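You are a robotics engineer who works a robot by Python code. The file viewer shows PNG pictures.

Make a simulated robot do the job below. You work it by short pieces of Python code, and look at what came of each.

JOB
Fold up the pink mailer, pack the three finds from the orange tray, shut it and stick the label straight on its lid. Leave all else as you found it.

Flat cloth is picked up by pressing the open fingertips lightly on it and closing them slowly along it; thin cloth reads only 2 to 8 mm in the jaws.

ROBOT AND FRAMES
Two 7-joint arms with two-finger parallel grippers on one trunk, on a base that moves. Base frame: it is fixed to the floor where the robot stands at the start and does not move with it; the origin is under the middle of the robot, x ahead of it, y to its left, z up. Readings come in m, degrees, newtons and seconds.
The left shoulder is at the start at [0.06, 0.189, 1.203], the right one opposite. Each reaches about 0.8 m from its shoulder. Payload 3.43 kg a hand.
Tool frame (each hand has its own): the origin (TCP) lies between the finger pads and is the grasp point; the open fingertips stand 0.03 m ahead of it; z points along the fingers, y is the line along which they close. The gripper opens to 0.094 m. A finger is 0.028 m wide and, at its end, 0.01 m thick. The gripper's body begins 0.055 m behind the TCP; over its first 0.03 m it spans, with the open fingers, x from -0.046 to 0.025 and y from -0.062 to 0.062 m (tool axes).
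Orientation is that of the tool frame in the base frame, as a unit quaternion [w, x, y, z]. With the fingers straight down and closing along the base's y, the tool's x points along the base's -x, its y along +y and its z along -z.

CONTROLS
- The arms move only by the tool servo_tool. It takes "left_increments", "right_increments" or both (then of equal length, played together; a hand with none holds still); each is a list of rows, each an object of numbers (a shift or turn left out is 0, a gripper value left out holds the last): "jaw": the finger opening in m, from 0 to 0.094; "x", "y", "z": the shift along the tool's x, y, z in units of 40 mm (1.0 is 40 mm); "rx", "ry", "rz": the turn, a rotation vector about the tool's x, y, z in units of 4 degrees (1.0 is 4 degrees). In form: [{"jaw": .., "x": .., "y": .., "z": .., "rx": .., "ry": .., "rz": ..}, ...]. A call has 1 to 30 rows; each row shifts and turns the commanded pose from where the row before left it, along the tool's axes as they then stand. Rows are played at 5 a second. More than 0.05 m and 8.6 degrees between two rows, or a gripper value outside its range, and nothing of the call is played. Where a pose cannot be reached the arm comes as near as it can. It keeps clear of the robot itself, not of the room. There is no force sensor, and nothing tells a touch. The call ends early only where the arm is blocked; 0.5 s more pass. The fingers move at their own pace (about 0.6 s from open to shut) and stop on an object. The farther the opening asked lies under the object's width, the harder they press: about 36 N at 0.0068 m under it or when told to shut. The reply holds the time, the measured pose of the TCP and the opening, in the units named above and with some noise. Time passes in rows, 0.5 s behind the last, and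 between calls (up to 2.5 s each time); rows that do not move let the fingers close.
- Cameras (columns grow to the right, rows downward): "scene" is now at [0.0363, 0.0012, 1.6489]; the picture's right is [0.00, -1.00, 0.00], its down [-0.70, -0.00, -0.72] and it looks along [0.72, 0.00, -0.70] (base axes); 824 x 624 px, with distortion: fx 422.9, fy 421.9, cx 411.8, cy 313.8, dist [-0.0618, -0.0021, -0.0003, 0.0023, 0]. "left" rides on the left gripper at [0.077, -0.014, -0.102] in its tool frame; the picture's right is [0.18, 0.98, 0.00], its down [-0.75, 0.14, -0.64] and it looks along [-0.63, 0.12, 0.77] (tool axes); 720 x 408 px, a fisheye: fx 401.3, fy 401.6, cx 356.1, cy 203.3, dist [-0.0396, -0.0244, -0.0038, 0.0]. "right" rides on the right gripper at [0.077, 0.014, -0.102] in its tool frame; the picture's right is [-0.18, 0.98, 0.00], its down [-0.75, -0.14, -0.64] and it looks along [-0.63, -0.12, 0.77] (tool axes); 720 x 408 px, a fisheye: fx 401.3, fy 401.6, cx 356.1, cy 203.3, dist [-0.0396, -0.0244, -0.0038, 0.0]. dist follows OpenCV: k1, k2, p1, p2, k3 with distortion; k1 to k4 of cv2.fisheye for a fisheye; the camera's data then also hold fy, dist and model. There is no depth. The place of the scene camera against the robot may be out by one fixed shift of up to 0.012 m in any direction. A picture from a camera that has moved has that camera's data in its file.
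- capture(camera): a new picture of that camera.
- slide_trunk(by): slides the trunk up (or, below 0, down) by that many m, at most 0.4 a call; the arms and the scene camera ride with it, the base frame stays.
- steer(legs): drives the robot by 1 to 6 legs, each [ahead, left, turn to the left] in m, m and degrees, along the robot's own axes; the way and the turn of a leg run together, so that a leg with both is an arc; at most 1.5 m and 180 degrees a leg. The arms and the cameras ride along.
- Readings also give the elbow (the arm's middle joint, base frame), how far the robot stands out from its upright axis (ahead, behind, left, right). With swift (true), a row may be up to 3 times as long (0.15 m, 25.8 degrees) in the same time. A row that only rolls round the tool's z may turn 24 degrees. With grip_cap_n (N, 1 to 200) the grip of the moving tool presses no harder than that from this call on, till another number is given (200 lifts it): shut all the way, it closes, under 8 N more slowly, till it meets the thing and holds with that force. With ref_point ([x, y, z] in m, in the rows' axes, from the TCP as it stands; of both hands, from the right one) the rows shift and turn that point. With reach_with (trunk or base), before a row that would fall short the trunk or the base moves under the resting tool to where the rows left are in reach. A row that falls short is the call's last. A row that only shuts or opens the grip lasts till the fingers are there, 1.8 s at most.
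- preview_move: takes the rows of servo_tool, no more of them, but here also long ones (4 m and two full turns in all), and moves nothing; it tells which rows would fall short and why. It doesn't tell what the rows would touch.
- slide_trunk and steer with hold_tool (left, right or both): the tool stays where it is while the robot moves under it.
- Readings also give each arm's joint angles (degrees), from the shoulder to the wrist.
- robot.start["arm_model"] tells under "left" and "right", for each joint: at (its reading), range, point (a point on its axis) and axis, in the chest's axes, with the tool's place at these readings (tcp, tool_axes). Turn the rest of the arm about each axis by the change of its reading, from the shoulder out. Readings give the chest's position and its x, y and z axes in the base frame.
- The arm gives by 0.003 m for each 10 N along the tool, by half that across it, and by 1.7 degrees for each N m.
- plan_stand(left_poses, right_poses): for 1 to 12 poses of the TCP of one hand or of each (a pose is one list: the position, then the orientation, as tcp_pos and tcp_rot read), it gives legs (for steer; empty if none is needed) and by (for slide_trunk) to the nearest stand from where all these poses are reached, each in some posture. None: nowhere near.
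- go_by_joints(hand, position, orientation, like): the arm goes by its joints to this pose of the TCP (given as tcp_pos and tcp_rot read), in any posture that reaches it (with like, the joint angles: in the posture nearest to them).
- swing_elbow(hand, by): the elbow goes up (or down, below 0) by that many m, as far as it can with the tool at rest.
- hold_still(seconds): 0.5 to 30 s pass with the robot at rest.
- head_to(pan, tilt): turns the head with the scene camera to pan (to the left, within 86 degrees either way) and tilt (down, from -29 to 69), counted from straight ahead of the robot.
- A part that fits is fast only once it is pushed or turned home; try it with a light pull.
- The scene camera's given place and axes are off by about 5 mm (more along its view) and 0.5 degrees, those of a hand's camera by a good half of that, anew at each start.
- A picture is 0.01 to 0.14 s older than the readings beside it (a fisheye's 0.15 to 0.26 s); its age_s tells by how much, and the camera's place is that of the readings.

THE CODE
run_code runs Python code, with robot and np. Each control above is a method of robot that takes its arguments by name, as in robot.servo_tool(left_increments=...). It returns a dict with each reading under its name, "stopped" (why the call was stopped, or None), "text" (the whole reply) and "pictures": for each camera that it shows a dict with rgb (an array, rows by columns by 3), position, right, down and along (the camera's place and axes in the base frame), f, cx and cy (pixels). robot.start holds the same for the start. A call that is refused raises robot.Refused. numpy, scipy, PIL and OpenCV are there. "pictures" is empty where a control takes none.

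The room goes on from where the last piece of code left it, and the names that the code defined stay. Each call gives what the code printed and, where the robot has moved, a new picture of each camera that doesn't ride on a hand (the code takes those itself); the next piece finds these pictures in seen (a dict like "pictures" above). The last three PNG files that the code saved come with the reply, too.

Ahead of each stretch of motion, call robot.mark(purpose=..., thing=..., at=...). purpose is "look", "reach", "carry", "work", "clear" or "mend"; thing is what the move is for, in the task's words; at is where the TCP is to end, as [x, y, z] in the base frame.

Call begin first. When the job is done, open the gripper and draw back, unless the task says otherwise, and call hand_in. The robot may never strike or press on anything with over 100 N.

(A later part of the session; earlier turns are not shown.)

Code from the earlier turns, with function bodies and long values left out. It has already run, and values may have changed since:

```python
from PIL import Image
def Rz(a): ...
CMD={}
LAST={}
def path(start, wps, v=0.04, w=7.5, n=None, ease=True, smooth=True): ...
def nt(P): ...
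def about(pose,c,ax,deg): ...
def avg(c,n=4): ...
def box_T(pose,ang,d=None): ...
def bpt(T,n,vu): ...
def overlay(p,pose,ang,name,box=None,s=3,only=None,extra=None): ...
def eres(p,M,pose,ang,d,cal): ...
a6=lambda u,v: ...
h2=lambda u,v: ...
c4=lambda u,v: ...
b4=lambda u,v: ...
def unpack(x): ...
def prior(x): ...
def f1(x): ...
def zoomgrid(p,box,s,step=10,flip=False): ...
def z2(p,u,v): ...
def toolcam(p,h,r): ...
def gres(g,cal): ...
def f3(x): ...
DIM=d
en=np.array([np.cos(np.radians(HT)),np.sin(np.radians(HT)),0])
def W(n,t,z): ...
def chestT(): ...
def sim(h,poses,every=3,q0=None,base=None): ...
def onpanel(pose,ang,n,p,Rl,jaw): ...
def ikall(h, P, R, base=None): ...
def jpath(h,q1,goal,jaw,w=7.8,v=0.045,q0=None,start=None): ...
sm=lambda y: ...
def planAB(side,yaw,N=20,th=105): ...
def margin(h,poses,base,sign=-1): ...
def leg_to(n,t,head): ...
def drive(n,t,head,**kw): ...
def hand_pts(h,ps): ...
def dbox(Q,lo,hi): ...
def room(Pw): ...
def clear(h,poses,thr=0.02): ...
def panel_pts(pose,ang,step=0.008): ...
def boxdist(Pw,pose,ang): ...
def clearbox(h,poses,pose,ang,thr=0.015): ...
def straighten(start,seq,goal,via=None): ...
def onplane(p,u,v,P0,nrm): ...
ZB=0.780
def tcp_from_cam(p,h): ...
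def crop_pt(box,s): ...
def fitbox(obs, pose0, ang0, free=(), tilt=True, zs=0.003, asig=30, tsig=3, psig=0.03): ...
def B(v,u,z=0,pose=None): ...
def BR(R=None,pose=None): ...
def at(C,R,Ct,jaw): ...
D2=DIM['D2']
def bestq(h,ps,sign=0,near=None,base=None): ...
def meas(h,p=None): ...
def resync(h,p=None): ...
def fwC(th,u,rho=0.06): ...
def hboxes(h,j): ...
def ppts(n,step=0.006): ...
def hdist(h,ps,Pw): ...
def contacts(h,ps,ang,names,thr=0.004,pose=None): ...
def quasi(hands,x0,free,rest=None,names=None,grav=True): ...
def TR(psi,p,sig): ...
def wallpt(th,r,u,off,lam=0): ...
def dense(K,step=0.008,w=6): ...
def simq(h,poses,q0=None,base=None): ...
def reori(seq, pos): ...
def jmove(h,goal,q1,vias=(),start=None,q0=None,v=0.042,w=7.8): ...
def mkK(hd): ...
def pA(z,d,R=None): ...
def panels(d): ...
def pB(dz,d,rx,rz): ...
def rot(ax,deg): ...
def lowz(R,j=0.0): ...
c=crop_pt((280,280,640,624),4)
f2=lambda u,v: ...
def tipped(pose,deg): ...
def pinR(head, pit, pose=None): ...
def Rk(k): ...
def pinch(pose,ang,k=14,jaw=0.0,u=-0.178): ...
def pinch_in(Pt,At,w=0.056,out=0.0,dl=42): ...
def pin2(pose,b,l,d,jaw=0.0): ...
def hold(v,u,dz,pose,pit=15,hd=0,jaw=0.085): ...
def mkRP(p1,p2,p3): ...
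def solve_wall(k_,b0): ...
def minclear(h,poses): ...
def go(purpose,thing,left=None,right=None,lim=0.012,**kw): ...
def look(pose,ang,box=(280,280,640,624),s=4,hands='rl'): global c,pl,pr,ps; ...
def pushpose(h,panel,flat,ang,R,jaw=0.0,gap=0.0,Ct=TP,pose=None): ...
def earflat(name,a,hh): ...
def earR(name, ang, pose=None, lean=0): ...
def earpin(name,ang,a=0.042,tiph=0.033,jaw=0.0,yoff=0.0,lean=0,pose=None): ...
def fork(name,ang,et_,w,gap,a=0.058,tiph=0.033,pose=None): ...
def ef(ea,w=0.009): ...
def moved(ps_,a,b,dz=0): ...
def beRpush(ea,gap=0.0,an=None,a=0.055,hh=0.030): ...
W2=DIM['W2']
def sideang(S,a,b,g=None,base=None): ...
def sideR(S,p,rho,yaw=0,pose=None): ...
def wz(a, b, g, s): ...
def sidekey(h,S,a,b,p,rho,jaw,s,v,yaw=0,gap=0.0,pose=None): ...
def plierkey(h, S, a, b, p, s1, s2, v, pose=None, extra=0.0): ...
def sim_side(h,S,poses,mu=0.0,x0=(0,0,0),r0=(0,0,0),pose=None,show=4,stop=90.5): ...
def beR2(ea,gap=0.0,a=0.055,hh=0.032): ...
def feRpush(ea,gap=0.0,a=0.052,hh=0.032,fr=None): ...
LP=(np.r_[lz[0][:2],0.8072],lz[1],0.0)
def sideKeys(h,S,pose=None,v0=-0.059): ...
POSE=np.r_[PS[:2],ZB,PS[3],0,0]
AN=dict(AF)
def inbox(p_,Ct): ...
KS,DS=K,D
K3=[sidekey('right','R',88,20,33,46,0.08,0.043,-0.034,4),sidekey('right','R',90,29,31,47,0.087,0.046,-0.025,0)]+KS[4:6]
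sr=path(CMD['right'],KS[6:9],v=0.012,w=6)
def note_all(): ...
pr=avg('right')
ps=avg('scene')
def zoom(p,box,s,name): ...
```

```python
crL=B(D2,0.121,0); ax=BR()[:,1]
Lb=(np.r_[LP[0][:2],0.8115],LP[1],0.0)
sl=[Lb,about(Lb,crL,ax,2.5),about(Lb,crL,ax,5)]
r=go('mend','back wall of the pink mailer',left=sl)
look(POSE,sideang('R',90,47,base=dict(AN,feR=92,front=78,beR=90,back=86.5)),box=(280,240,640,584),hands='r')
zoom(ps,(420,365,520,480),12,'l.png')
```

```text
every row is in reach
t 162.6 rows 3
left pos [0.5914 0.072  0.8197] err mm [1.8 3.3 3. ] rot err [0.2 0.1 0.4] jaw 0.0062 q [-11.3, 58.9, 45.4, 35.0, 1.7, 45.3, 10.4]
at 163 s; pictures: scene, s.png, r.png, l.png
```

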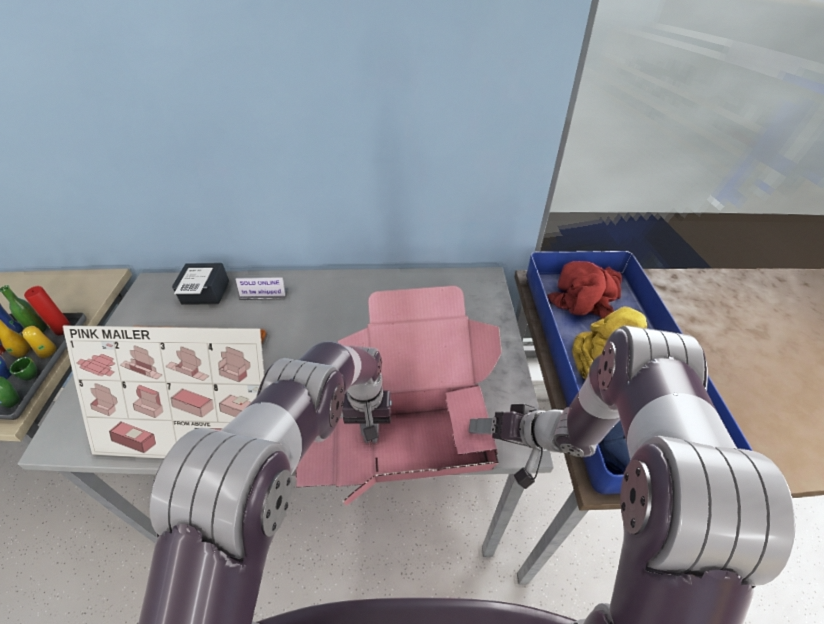

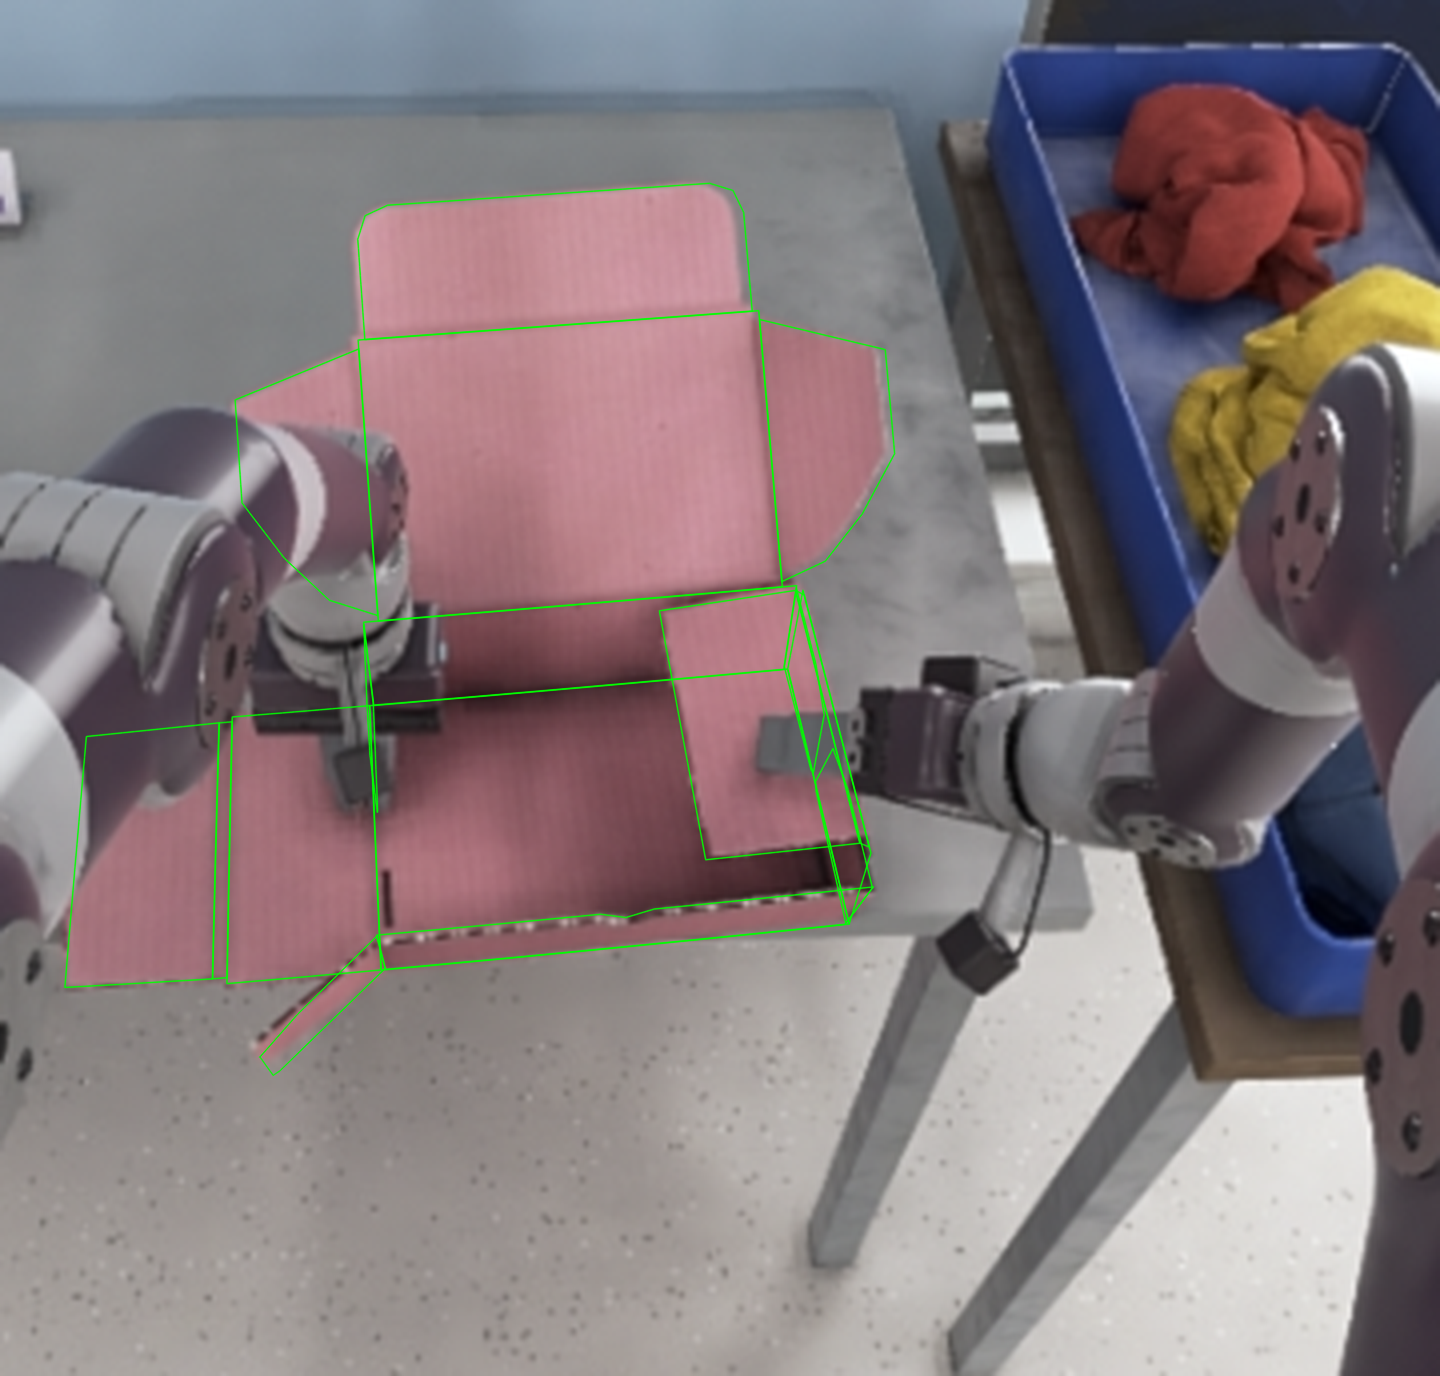

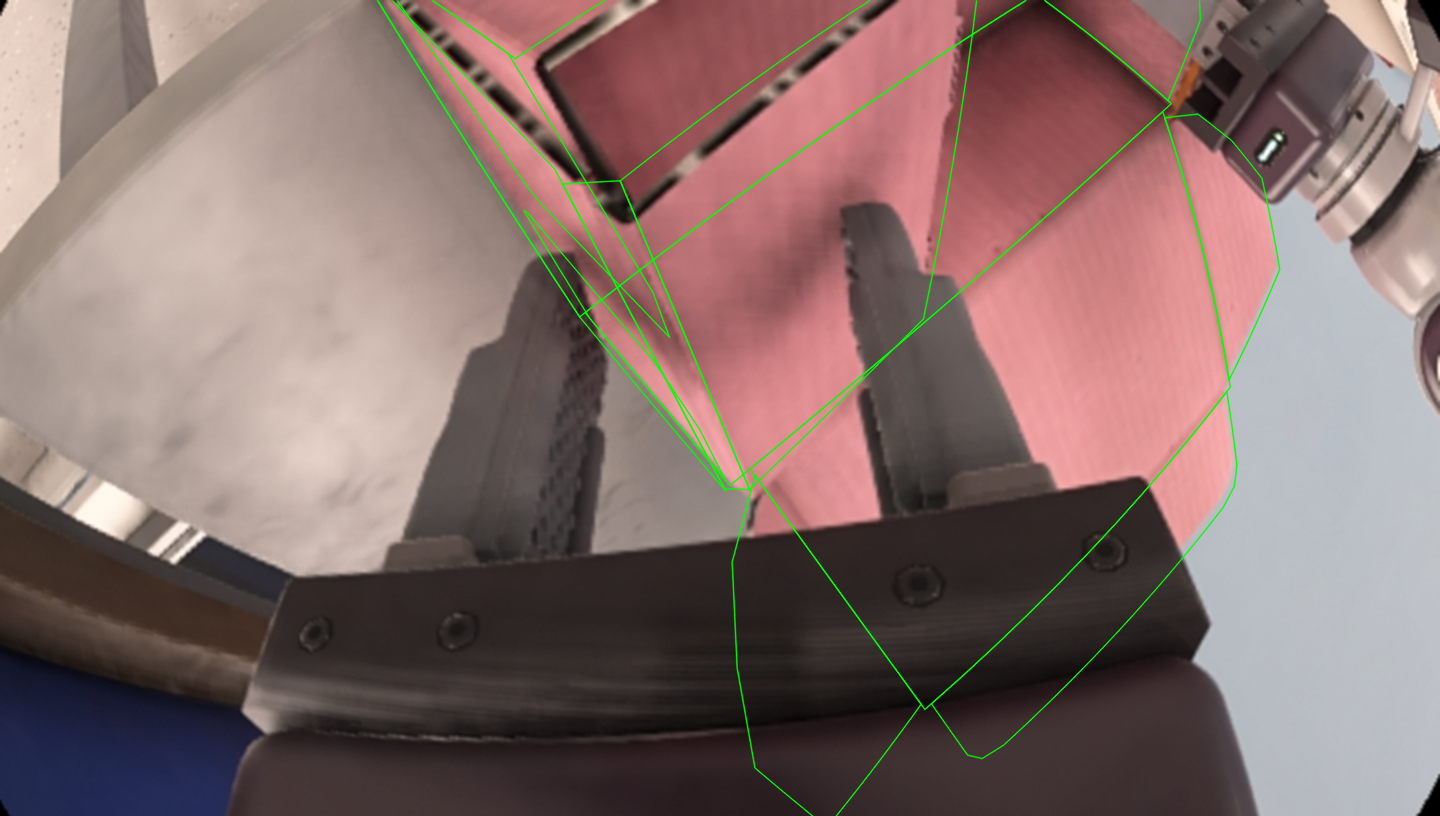

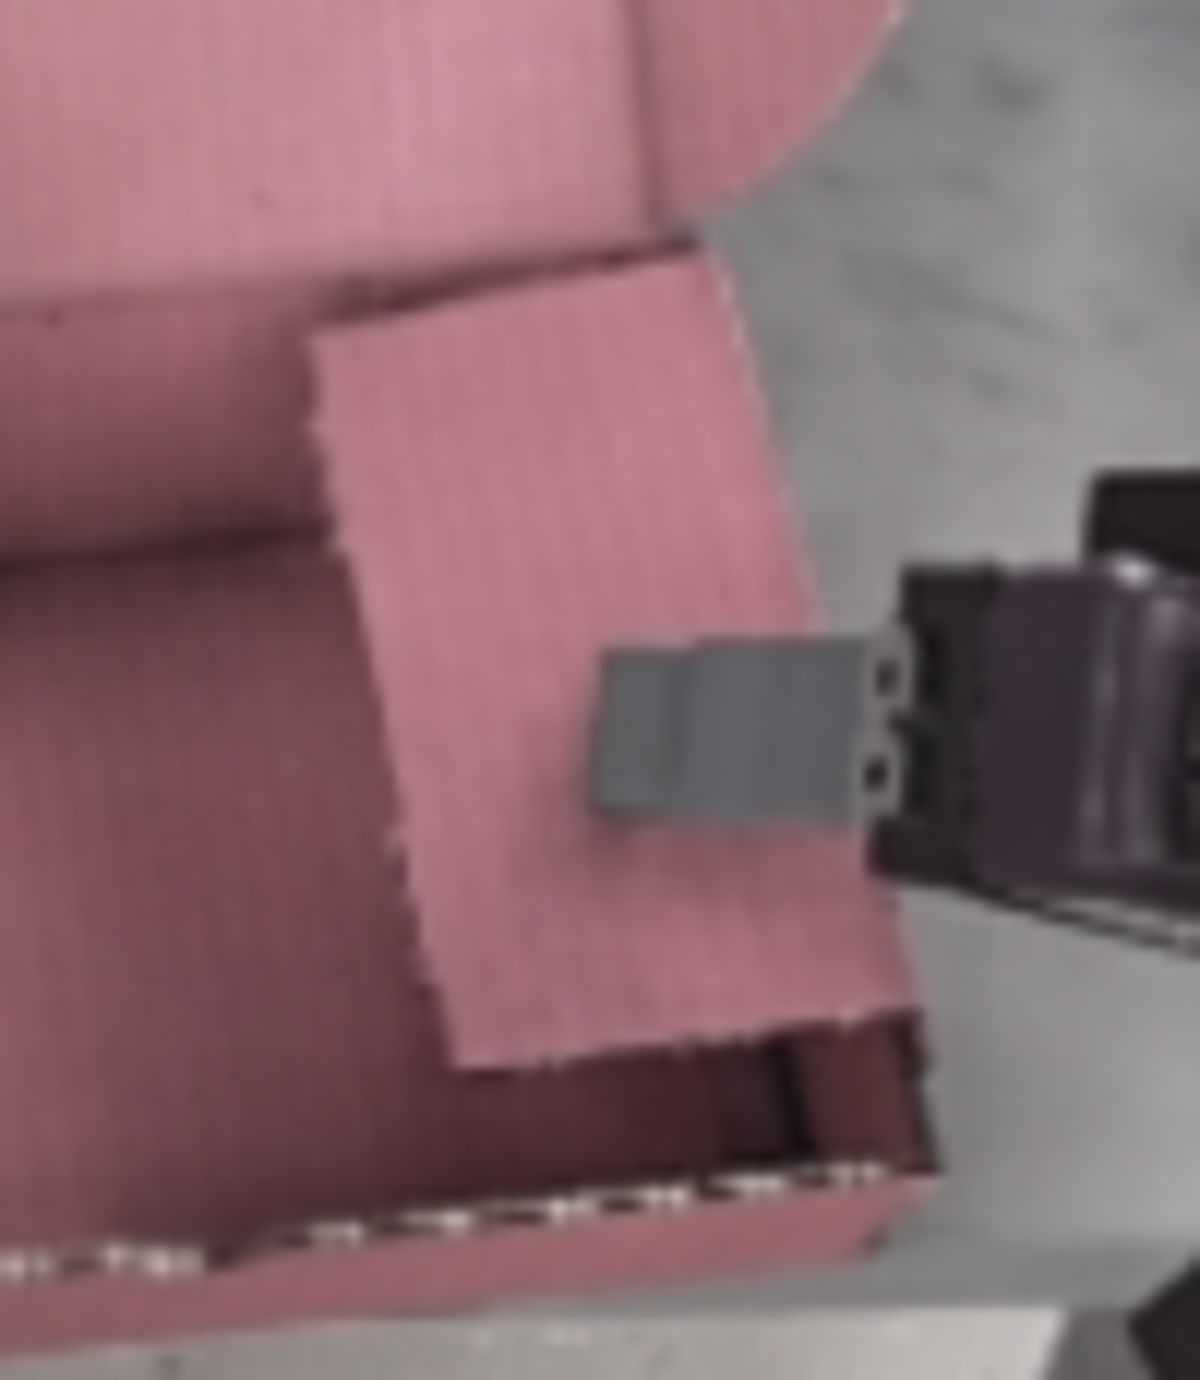

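```python
AN['back']=86.5
POSE[:3]=POSE[:3]+BR()@np.array([0.001,0.0008,0])
K4=[]
for b,s1,s2 in ((54,0.039,0.031),(62,0.042,0.038),(69,0.045,0.043)):
    k_,rho=plierkey('right','R',90,b,29,s1,s2,-0.030,extra=0.001); K4.append(k_); print(b,round(rho,1),round(k_[2],4),np.round(nt(k_[0]),4))
sr=path(CMD['right'],K4,v=0.008,w=4.5)
r=go('work','right inner wall of the pink mailer',right=sr)
look(POSE,sideang('R',90,69,base=dict(AN,feR=92,front=80,beR=90)),box=(280,240,640,584),hands='r')
zoom(ps,(420,365,520,480),12,'l.png')
```

```text
54 28.7 0.052 [ 0.5348 -0.4276  0.8699]
62 23.7 0.0483 [ 0.5347 -0.4257  0.8615]
69 18.4 0.0423 [ 0.5346 -0.425   0.8546]
every row is in reach
STOPPED stopped in row 5 (right hand): the arm was blocked; the commanded pose is now the measured one
clock: 163.9
left_tcp_pos: [0.5913, 0.0711, 0.8185]
left_tcp_rot: [-0.04, -0.215, 0.976, -0.011]
left_opening: 0.0062
left_joint angles: [-11.1, 59.3, 45.3, 34.9, 1.9, 45.2, 10.6]
left_elbow: [0.41, 0.033, 1.2057]
right_tcp_pos: [0.6657, -0.1687, 0.8775]
right_tcp_rot: [0.192, -0.191, 0.924, 0.271]
right_opening: 0.0403
right_joint angles: [9.0, 34.4, 54.5, 79.8, -64.3, -32.7, 59.2]
right_elbow: [0.5288, -0.3086, 1.2995]
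right joints allow a turn about the tool's z of: [120.0, -260.0]
trunk travel left (down, up): [-0.772, 0.218]
robot x, y, heading: [0.1582, -0.2288, 24.2]
stands out: [0.583, 0.243, 0.265, 0.302]
chest position: [0.1584, -0.2264, 1.1972]
chest axes: [[0.9122, 0.4097, -0.0007], [-0.4097, 0.9122, 0.0008], [0.0009, -0.0005, 1.0]]
head pan, tilt: [0.2, 44.1]
stopped in row 5 (right hand): the arm was blocked; the commanded pose is now the measured one
t 163.9 rows 5
right pos [ 0.6657 -0.1687  0.8775] err mm [ 3.4 -2.  22.9] rot err [6.6 2.3 0.3] jaw 0.0403 q [9.0, 34.4, 54.5, 79.8, -64.3, -32.7, 59.2]
at 164 s; pictures: scene, s.png, r.png, l.png
```

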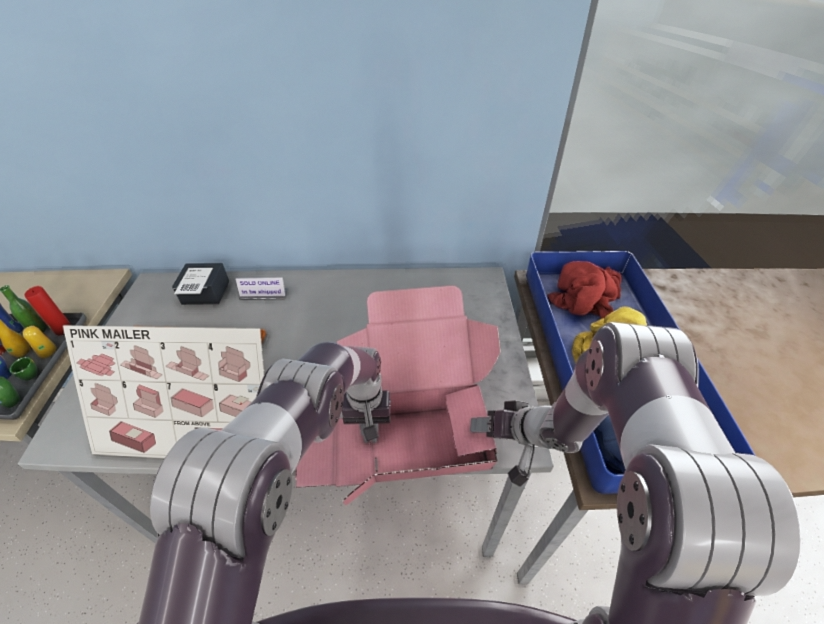

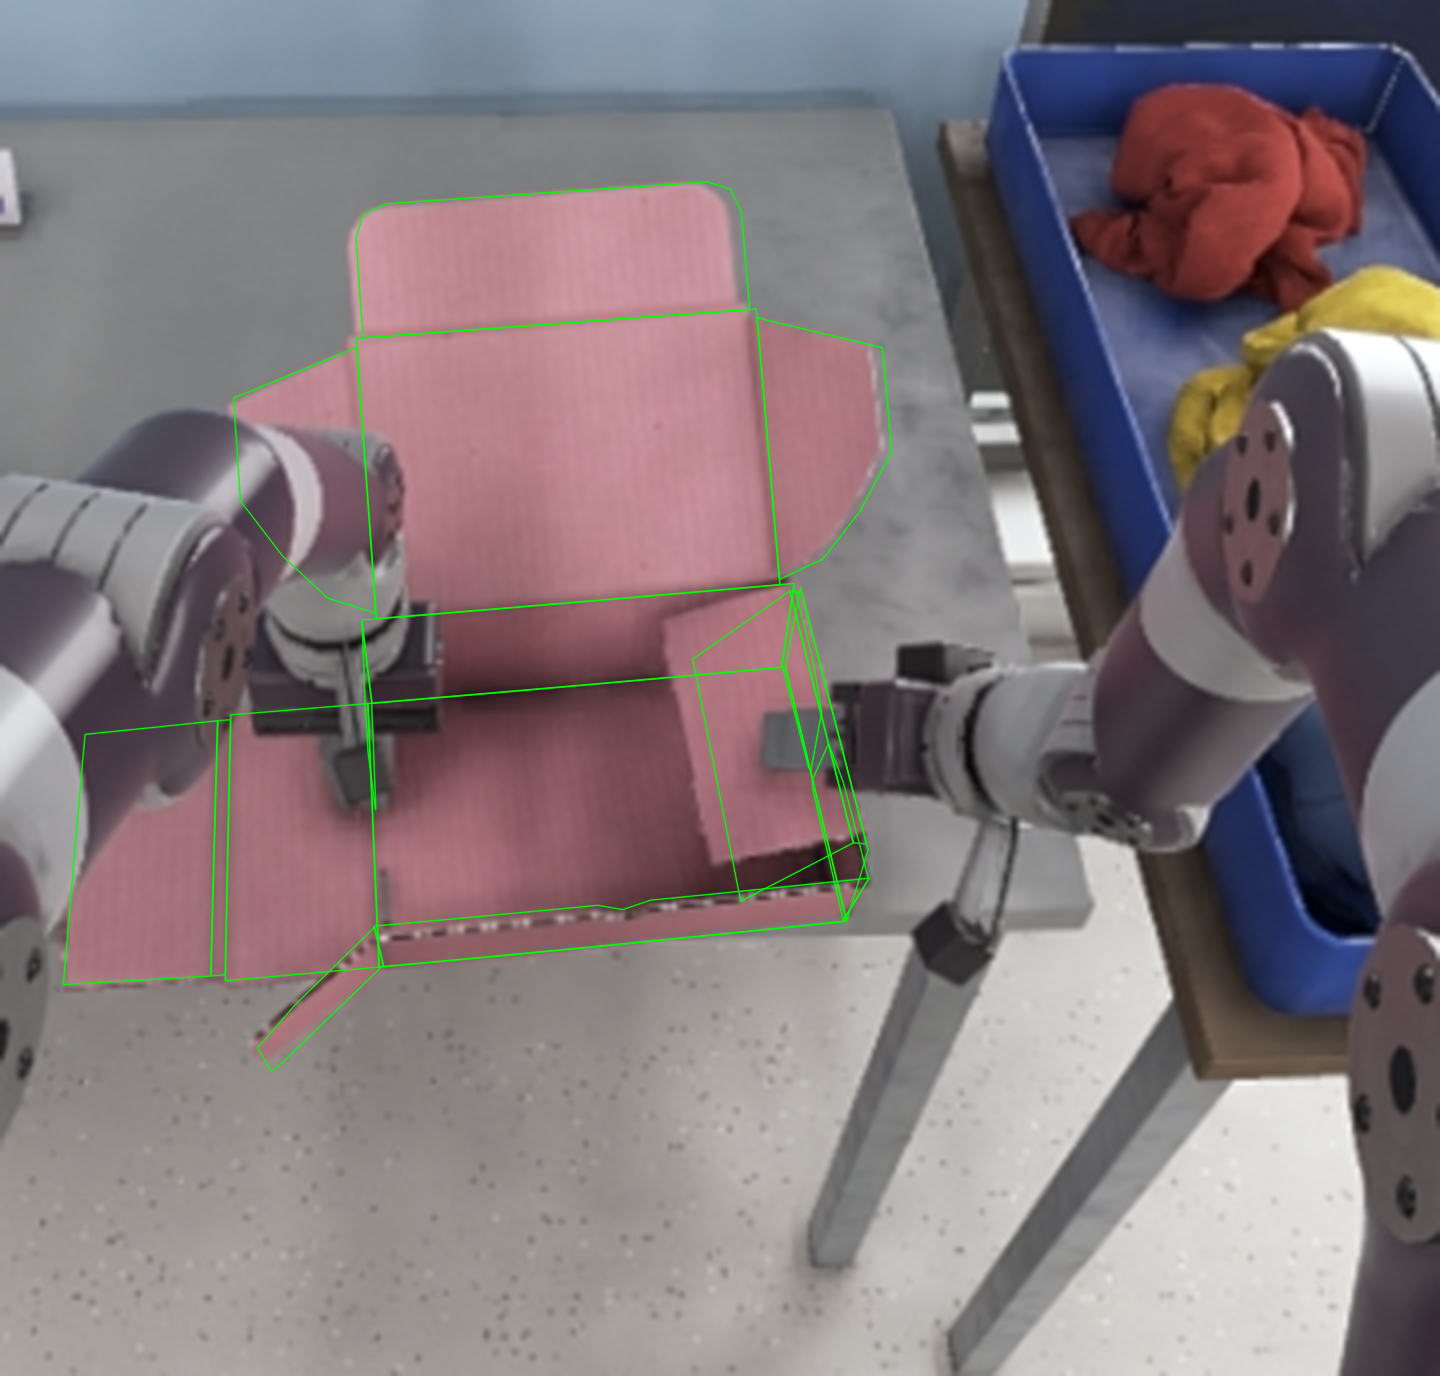

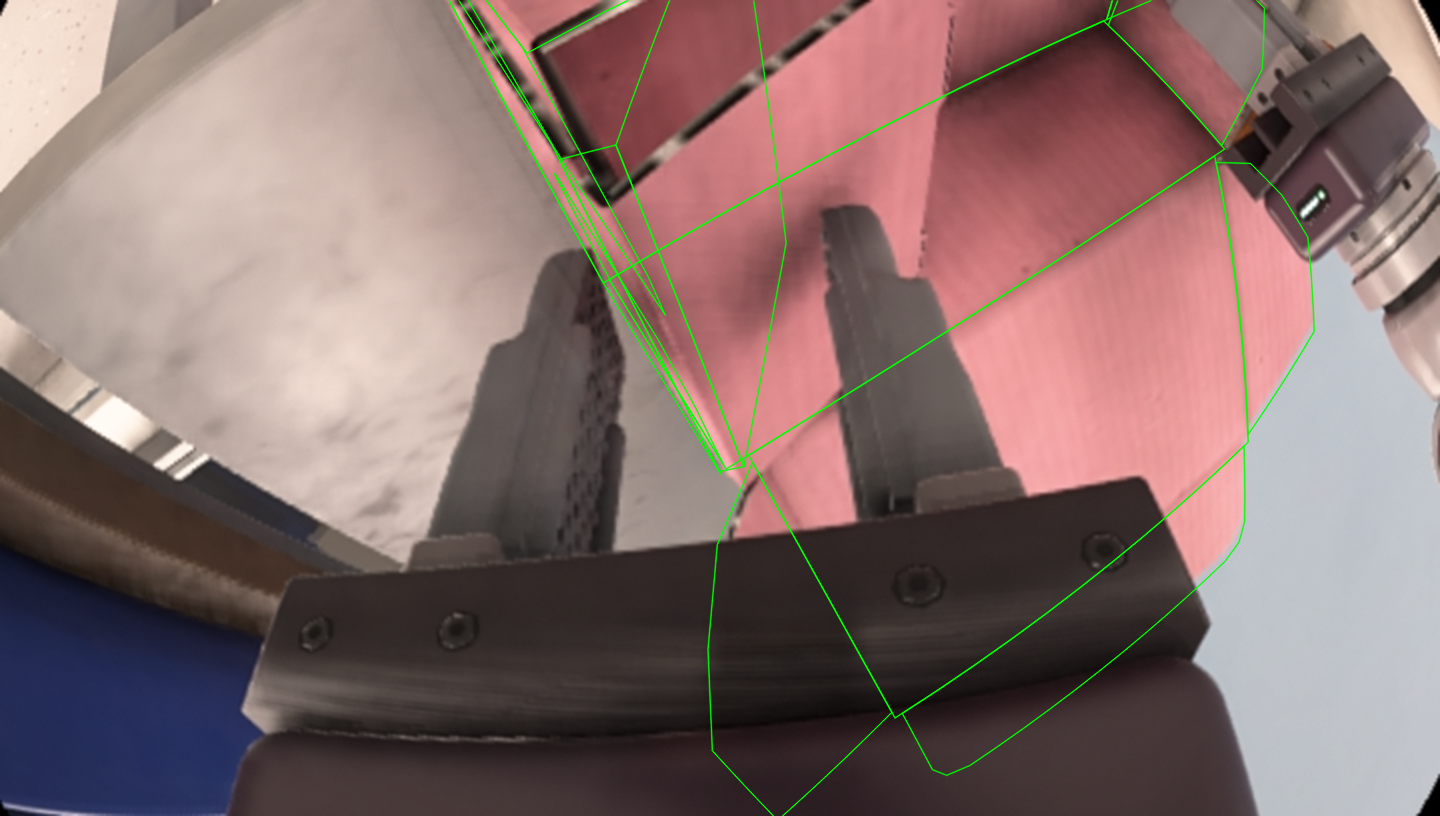

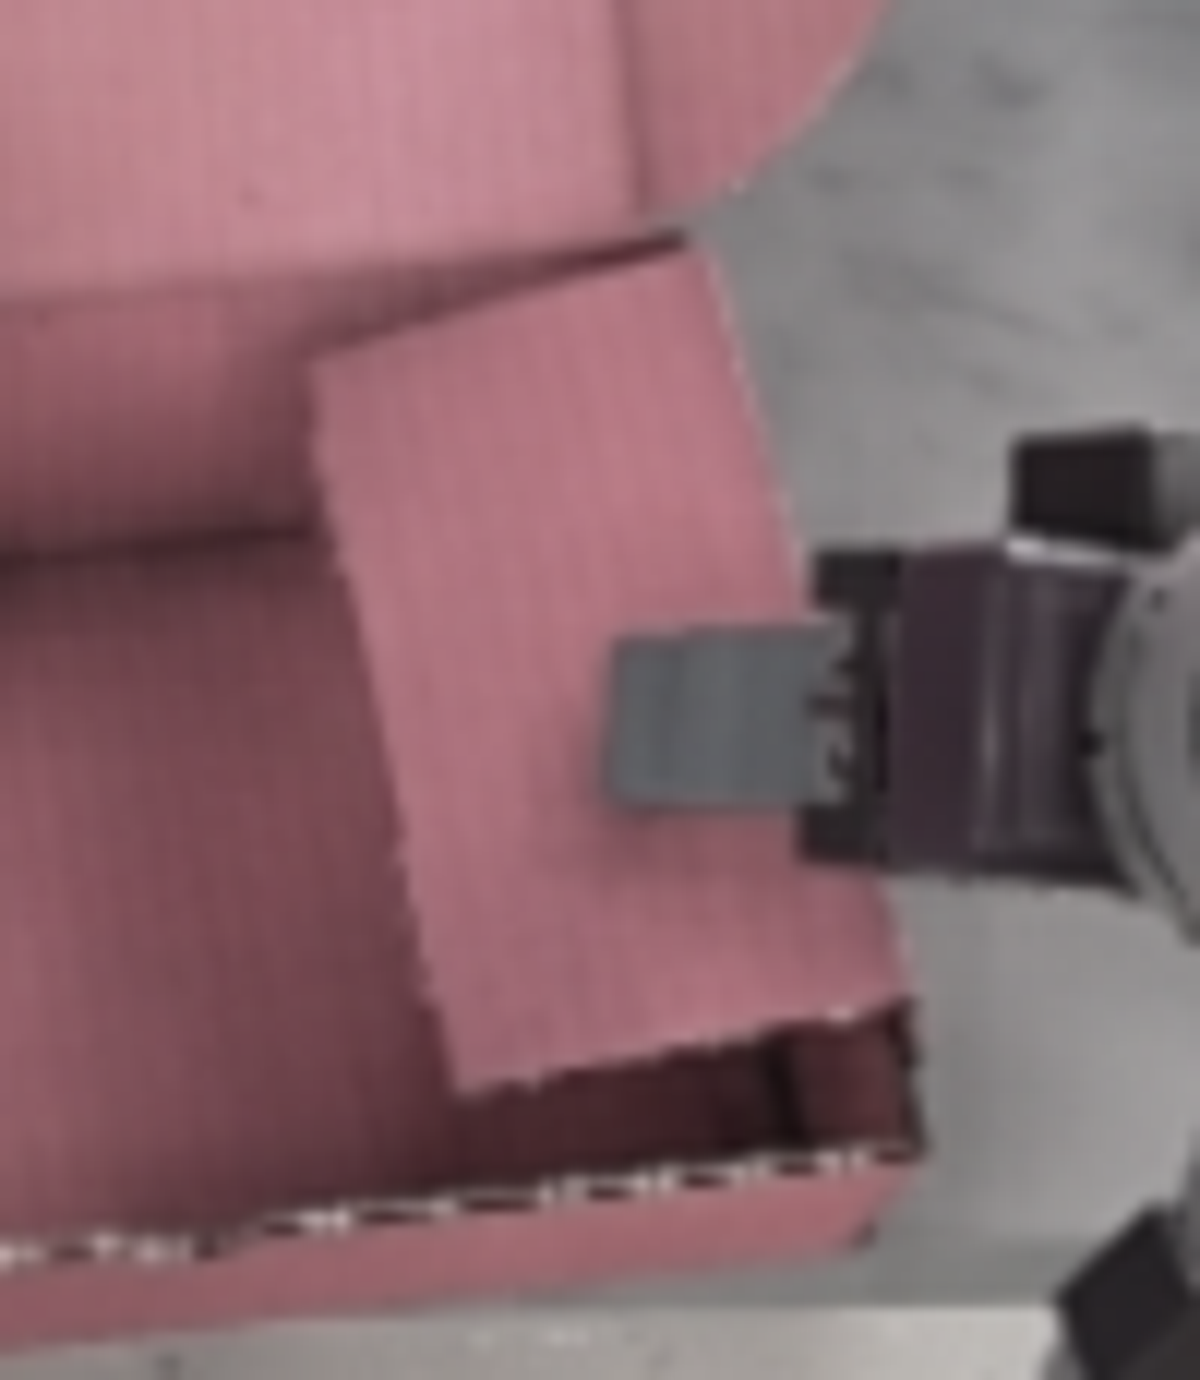

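```python
pr=avg('right'); resync('right',pr); CMD['right'][2]=0.0403
j=0.0403
print(nt(CMD['right'][0]),'inner',inbox(CMD['right'],(0.014,j/2,0.03)),'outer',inbox(CMD['right'],(0.014,-j/2,0.03)),inbox(CMD['right'],(-0.014,-j/2,0.03)))
Rl=BR().T@CMD['right'][1]; print(np.round(Rl,3))
zoom(pr,(210,0,450,160),6,'r.png'); zoom(pr,(250,110,450,280),7,'l.png')
```

```text
[ 0.5364 -0.4276  0.8781] inner [-0.0281 -0.086   0.0769] outer [-0.0274 -0.1225  0.0597] [-0.0032 -0.1281  0.0726]
[[-0.864 -0.018  0.502]
 [ 0.2    0.905  0.376]
 [-0.461  0.425 -0.779]]
at 164 s; pictures: r.png, l.png
```

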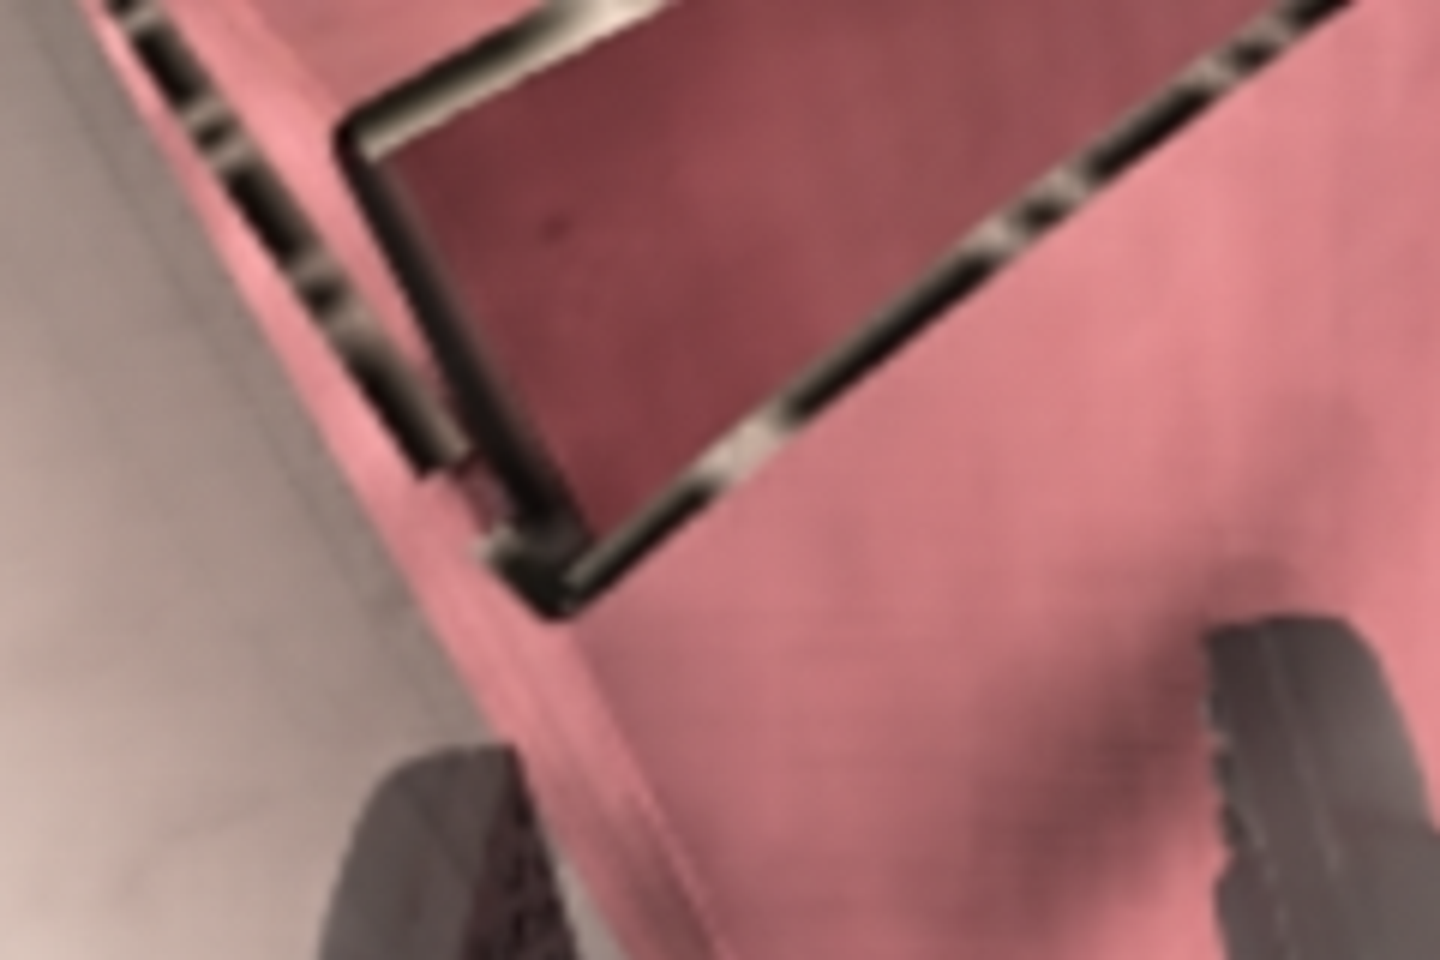

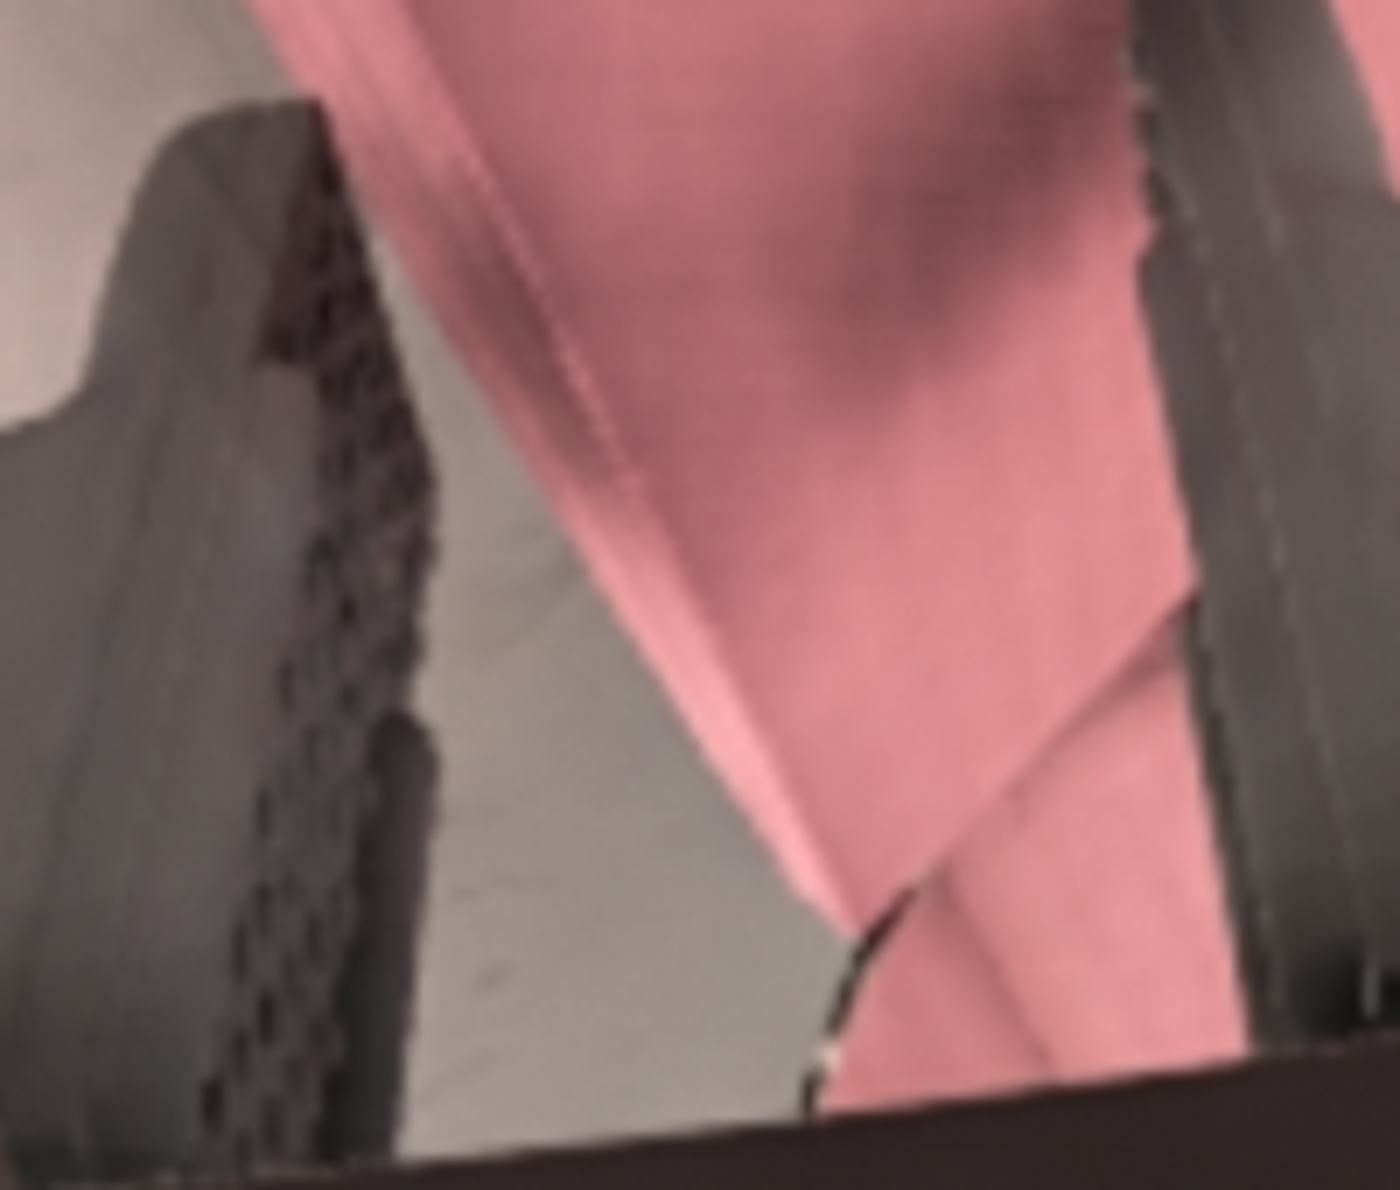

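```python
z6=crop_pt((210,0,450,160),6); z7=crop_pt((250,110,450,280),7); z12=crop_pt((420,365,520,480),12)
ps=avg('scene')
obs=[(pr,'outR',1,z6(445,462)),(pr,'outR',('l',0,1),z6(125,10)),(pr,'topR',0,z6(492,545)),(pr,'topR',1,z6(562,598)),(pr,'inR',('l',0,1),z6(1320,10)),(pr,'inR',('l',0,1),z6(755,445)),
 (pr,'feR',5,z6(355,135)),(pr,'front',('l',4,5),z6(620,8)),(pr,'feR',('l',4,5),z6(490,420)),(pr,'inR',3,z7(858,925)),(pr,'inR',('l',1,2),h2(936,130)),(pr,'dustR',0,z7(915,885)),
 (pr,'floor',[D2,W2-0.002],h2(1105,24)),(pr,'back',[D2+DIM['Hb'],0.1211],h2(1222,148)),
 (ps,'inR',2,z12(312,366)),(ps,'inR',1,z12(460,1097)),(ps,'front',5,z12(918,1147)),(ps,'floor',[-D2,-W2],z12(872,1245)),(ps,'inL',1,c(64,990)),(ps,'outL',1,c(224,985))]
A0=sideang('R',90,40,60,base=dict(AN,feR=92,front=79,beR=90))
PS,AF=fitbox(obs,POSE,A0,free=('front','feR','outR','topR','inR','back'),tilt=True,zs=0.001,tsig=1,asig=20)
P_,T_=box_T(PS,AF); Rb=T_['floor'][0]; O=T_['floor'][1]
loc=lambda X:np.round((X-O)@Rb,4)
print('ear',loc(bpt(T_,'feR',P_['feR'][3])));print('top',loc(bpt(T_,'topR',P_['topR'][3]))); print('in',loc(bpt(T_,'inR',P_['inR'][3])))
print('fingers',loc(CMD['right'][0]+CMD['right'][1]@np.array([0.014,j/2,0.03])),loc(CMD['right'][0]+CMD['right'][1]@np.array([0.014,-j/2,0.03])))
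overlay(pr,PS,AF,'r.png',(200,0,500,280),5)
```

```text
[[0.1, 1.0], [1.5, 0.0], [-4.1, -5.5], [1.7, 1.2], [1.4, 0.0], [-0.2, 0.0], [-1.5, -0.4], [0.7, 0.0], [-0.0, 0.0], [0.1, 4.3], [0.7, 0.0], [0.5, -3.1], [-1.1, -2.2], [0.0, 0.6], [-0.0, -1.4], [-0.5, -0.6], [0.2, -1.1], [-1.4, 0.3], [-0.1, -0.9], [0.2, -0.9]]
nt [ 0.5578 -0.3062  0.7803] skew 5.4 tilt [-0.2 -0.8] {'front': (78.5, 0.2), 'feR': (90.4, 1.0), 'outR': (89.7, 0.2), 'topR': (11.2, 2.7), 'inR': (93.6, 2.5), 'back': (84.6, 1.0)}
ear [[-0.0802 -0.1211  0.0029]
 [-0.01   -0.1206  0.0172]
 [-0.0068 -0.1206  0.0219]
 [-0.0179 -0.1206  0.0764]
 [-0.0446 -0.1208  0.0822]
 [-0.0948 -0.1211  0.075 ]]
top [[-0.0763 -0.1238  0.0797]
 [-0.0763 -0.1224  0.0871]
 [ 0.0763 -0.1224  0.0871]
 [ 0.0763 -0.1238  0.0797]]
in [[-0.0763 -0.1224  0.0871]
 [-0.0743 -0.0484  0.0679]
 [ 0.0743 -0.0484  0.0679]
 [ 0.0763 -0.1224  0.0871]]
fingers [-0.0297 -0.0877  0.0755] [-0.0292 -0.1239  0.0579]
at 164 s; pictures: r.png
```

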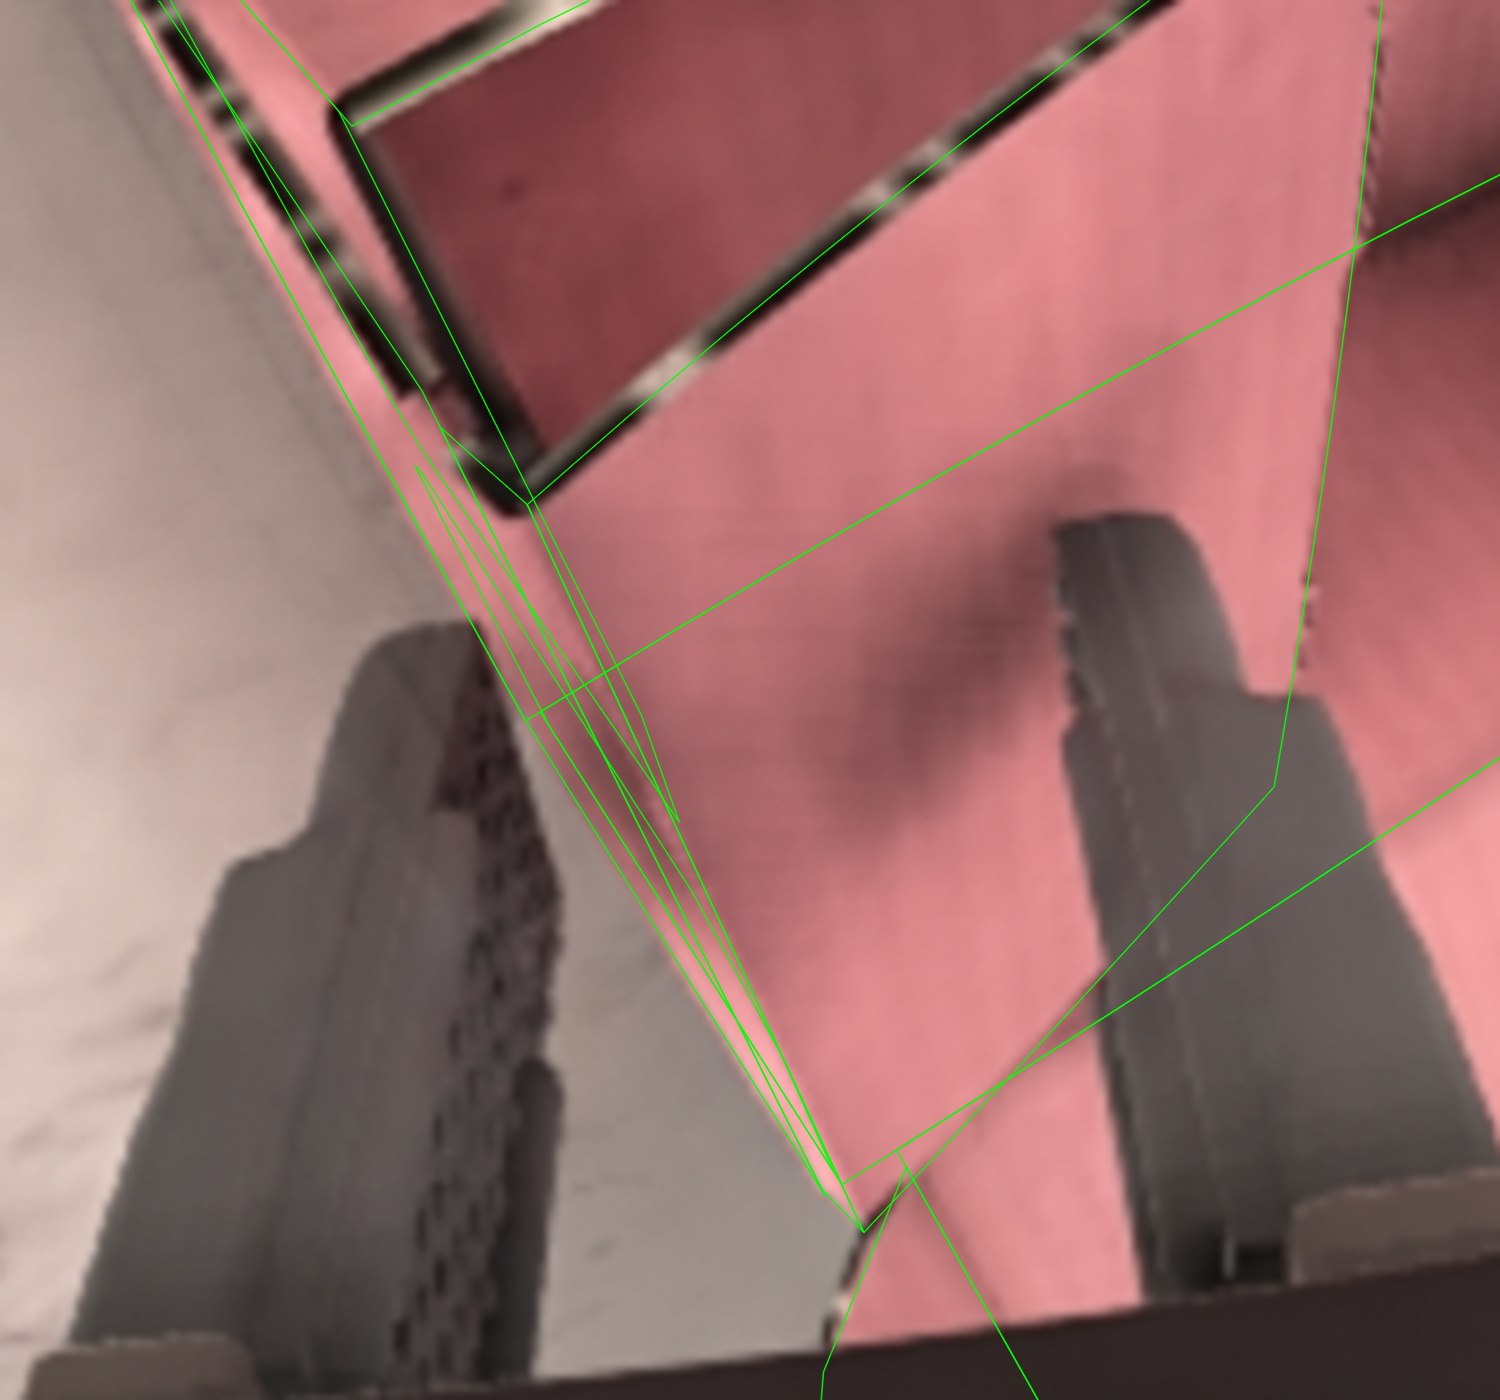

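```python
POSE=np.r_[PS[:2],ZB,PS[3],0,0]; AN=dict(AF)
l0=CMD['left']; r0=CMD['right']
r=go('mend','pink mailer',left=[(l0[0]+[0,0,0.004],l0[1],0.0)],right=[(r0[0]+[0,0,0.002],r0[1],r0[2])],main='left')
b=LAST['robot x, y, heading']; bn=nt([b[0],b[1],0]); Lpre=list(CMD['left']); Rpre=list(CMD['right']); b0=list(b)
robot.mark(purpose='carry',thing='pink mailer',at=list(map(float,CMD['left'][0]+0.095*en)))
r=drive(bn[0]+0.095,bn[1],b[2])
b=LAST['robot x, y, heading']; print(b0,b)
CMD['left'][2]=0.0; CMD['right'][2]=0.0403
def rode(p_,b0,b1):
    Rr=Rz(b1[2]-b0[2]); return [np.r_[b1[:2],0]+Rr@(np.array(p_[0])-np.r_[b0[:2],0]),Rr@p_[1],p_[2]]
Lnew=rode(Lpre,b0,b); Rnew=rode(Rpre,b0,b); print((Lnew[0]-CMD['left'][0])*1000,(Rnew[0]-CMD['right'][0])*1000)
POSE[:3]=rode((POSE[:3],np.eye(3),0),b0,b)[0]; POSE[3]+=b[2]-b0[2]
look(POSE,AN,box=(280,240,640,584),hands='rl')
```

```text
every row is in reach
t 165.0 rows 1
left pos [0.5907 0.0713 0.8196] err mm [ 1.1  2.6 -1.1] rot err [0.  0.6 0.7] jaw 0.0062 q [-11.2, 58.9, 45.2, 35.1, 1.8, 45.9, 10.6]
right pos [ 0.6648 -0.1673  0.8772] err mm [-0.2  1.1 -2.9] rot err [-0.5 -0.1 -0.2] jaw 0.0417 q [8.5, 33.8, 55.3, 79.8, -63.0, -32.2, 58.1]
stopped None base nt [ 0.1451 -0.2682  0.    ] 24.1 chest [0.248, -0.1859, 1.199] [0.585, 0.26, 0.266, 0.298]
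[0.1581, -0.2287, 24.2] [0.2428, -0.1845, 24.1]
[-6.2889  1.0122  0.1174] [-2.4811  3.1819  2.0142]
at 167 s; pictures: scene, s.png, r.png, l.png
```

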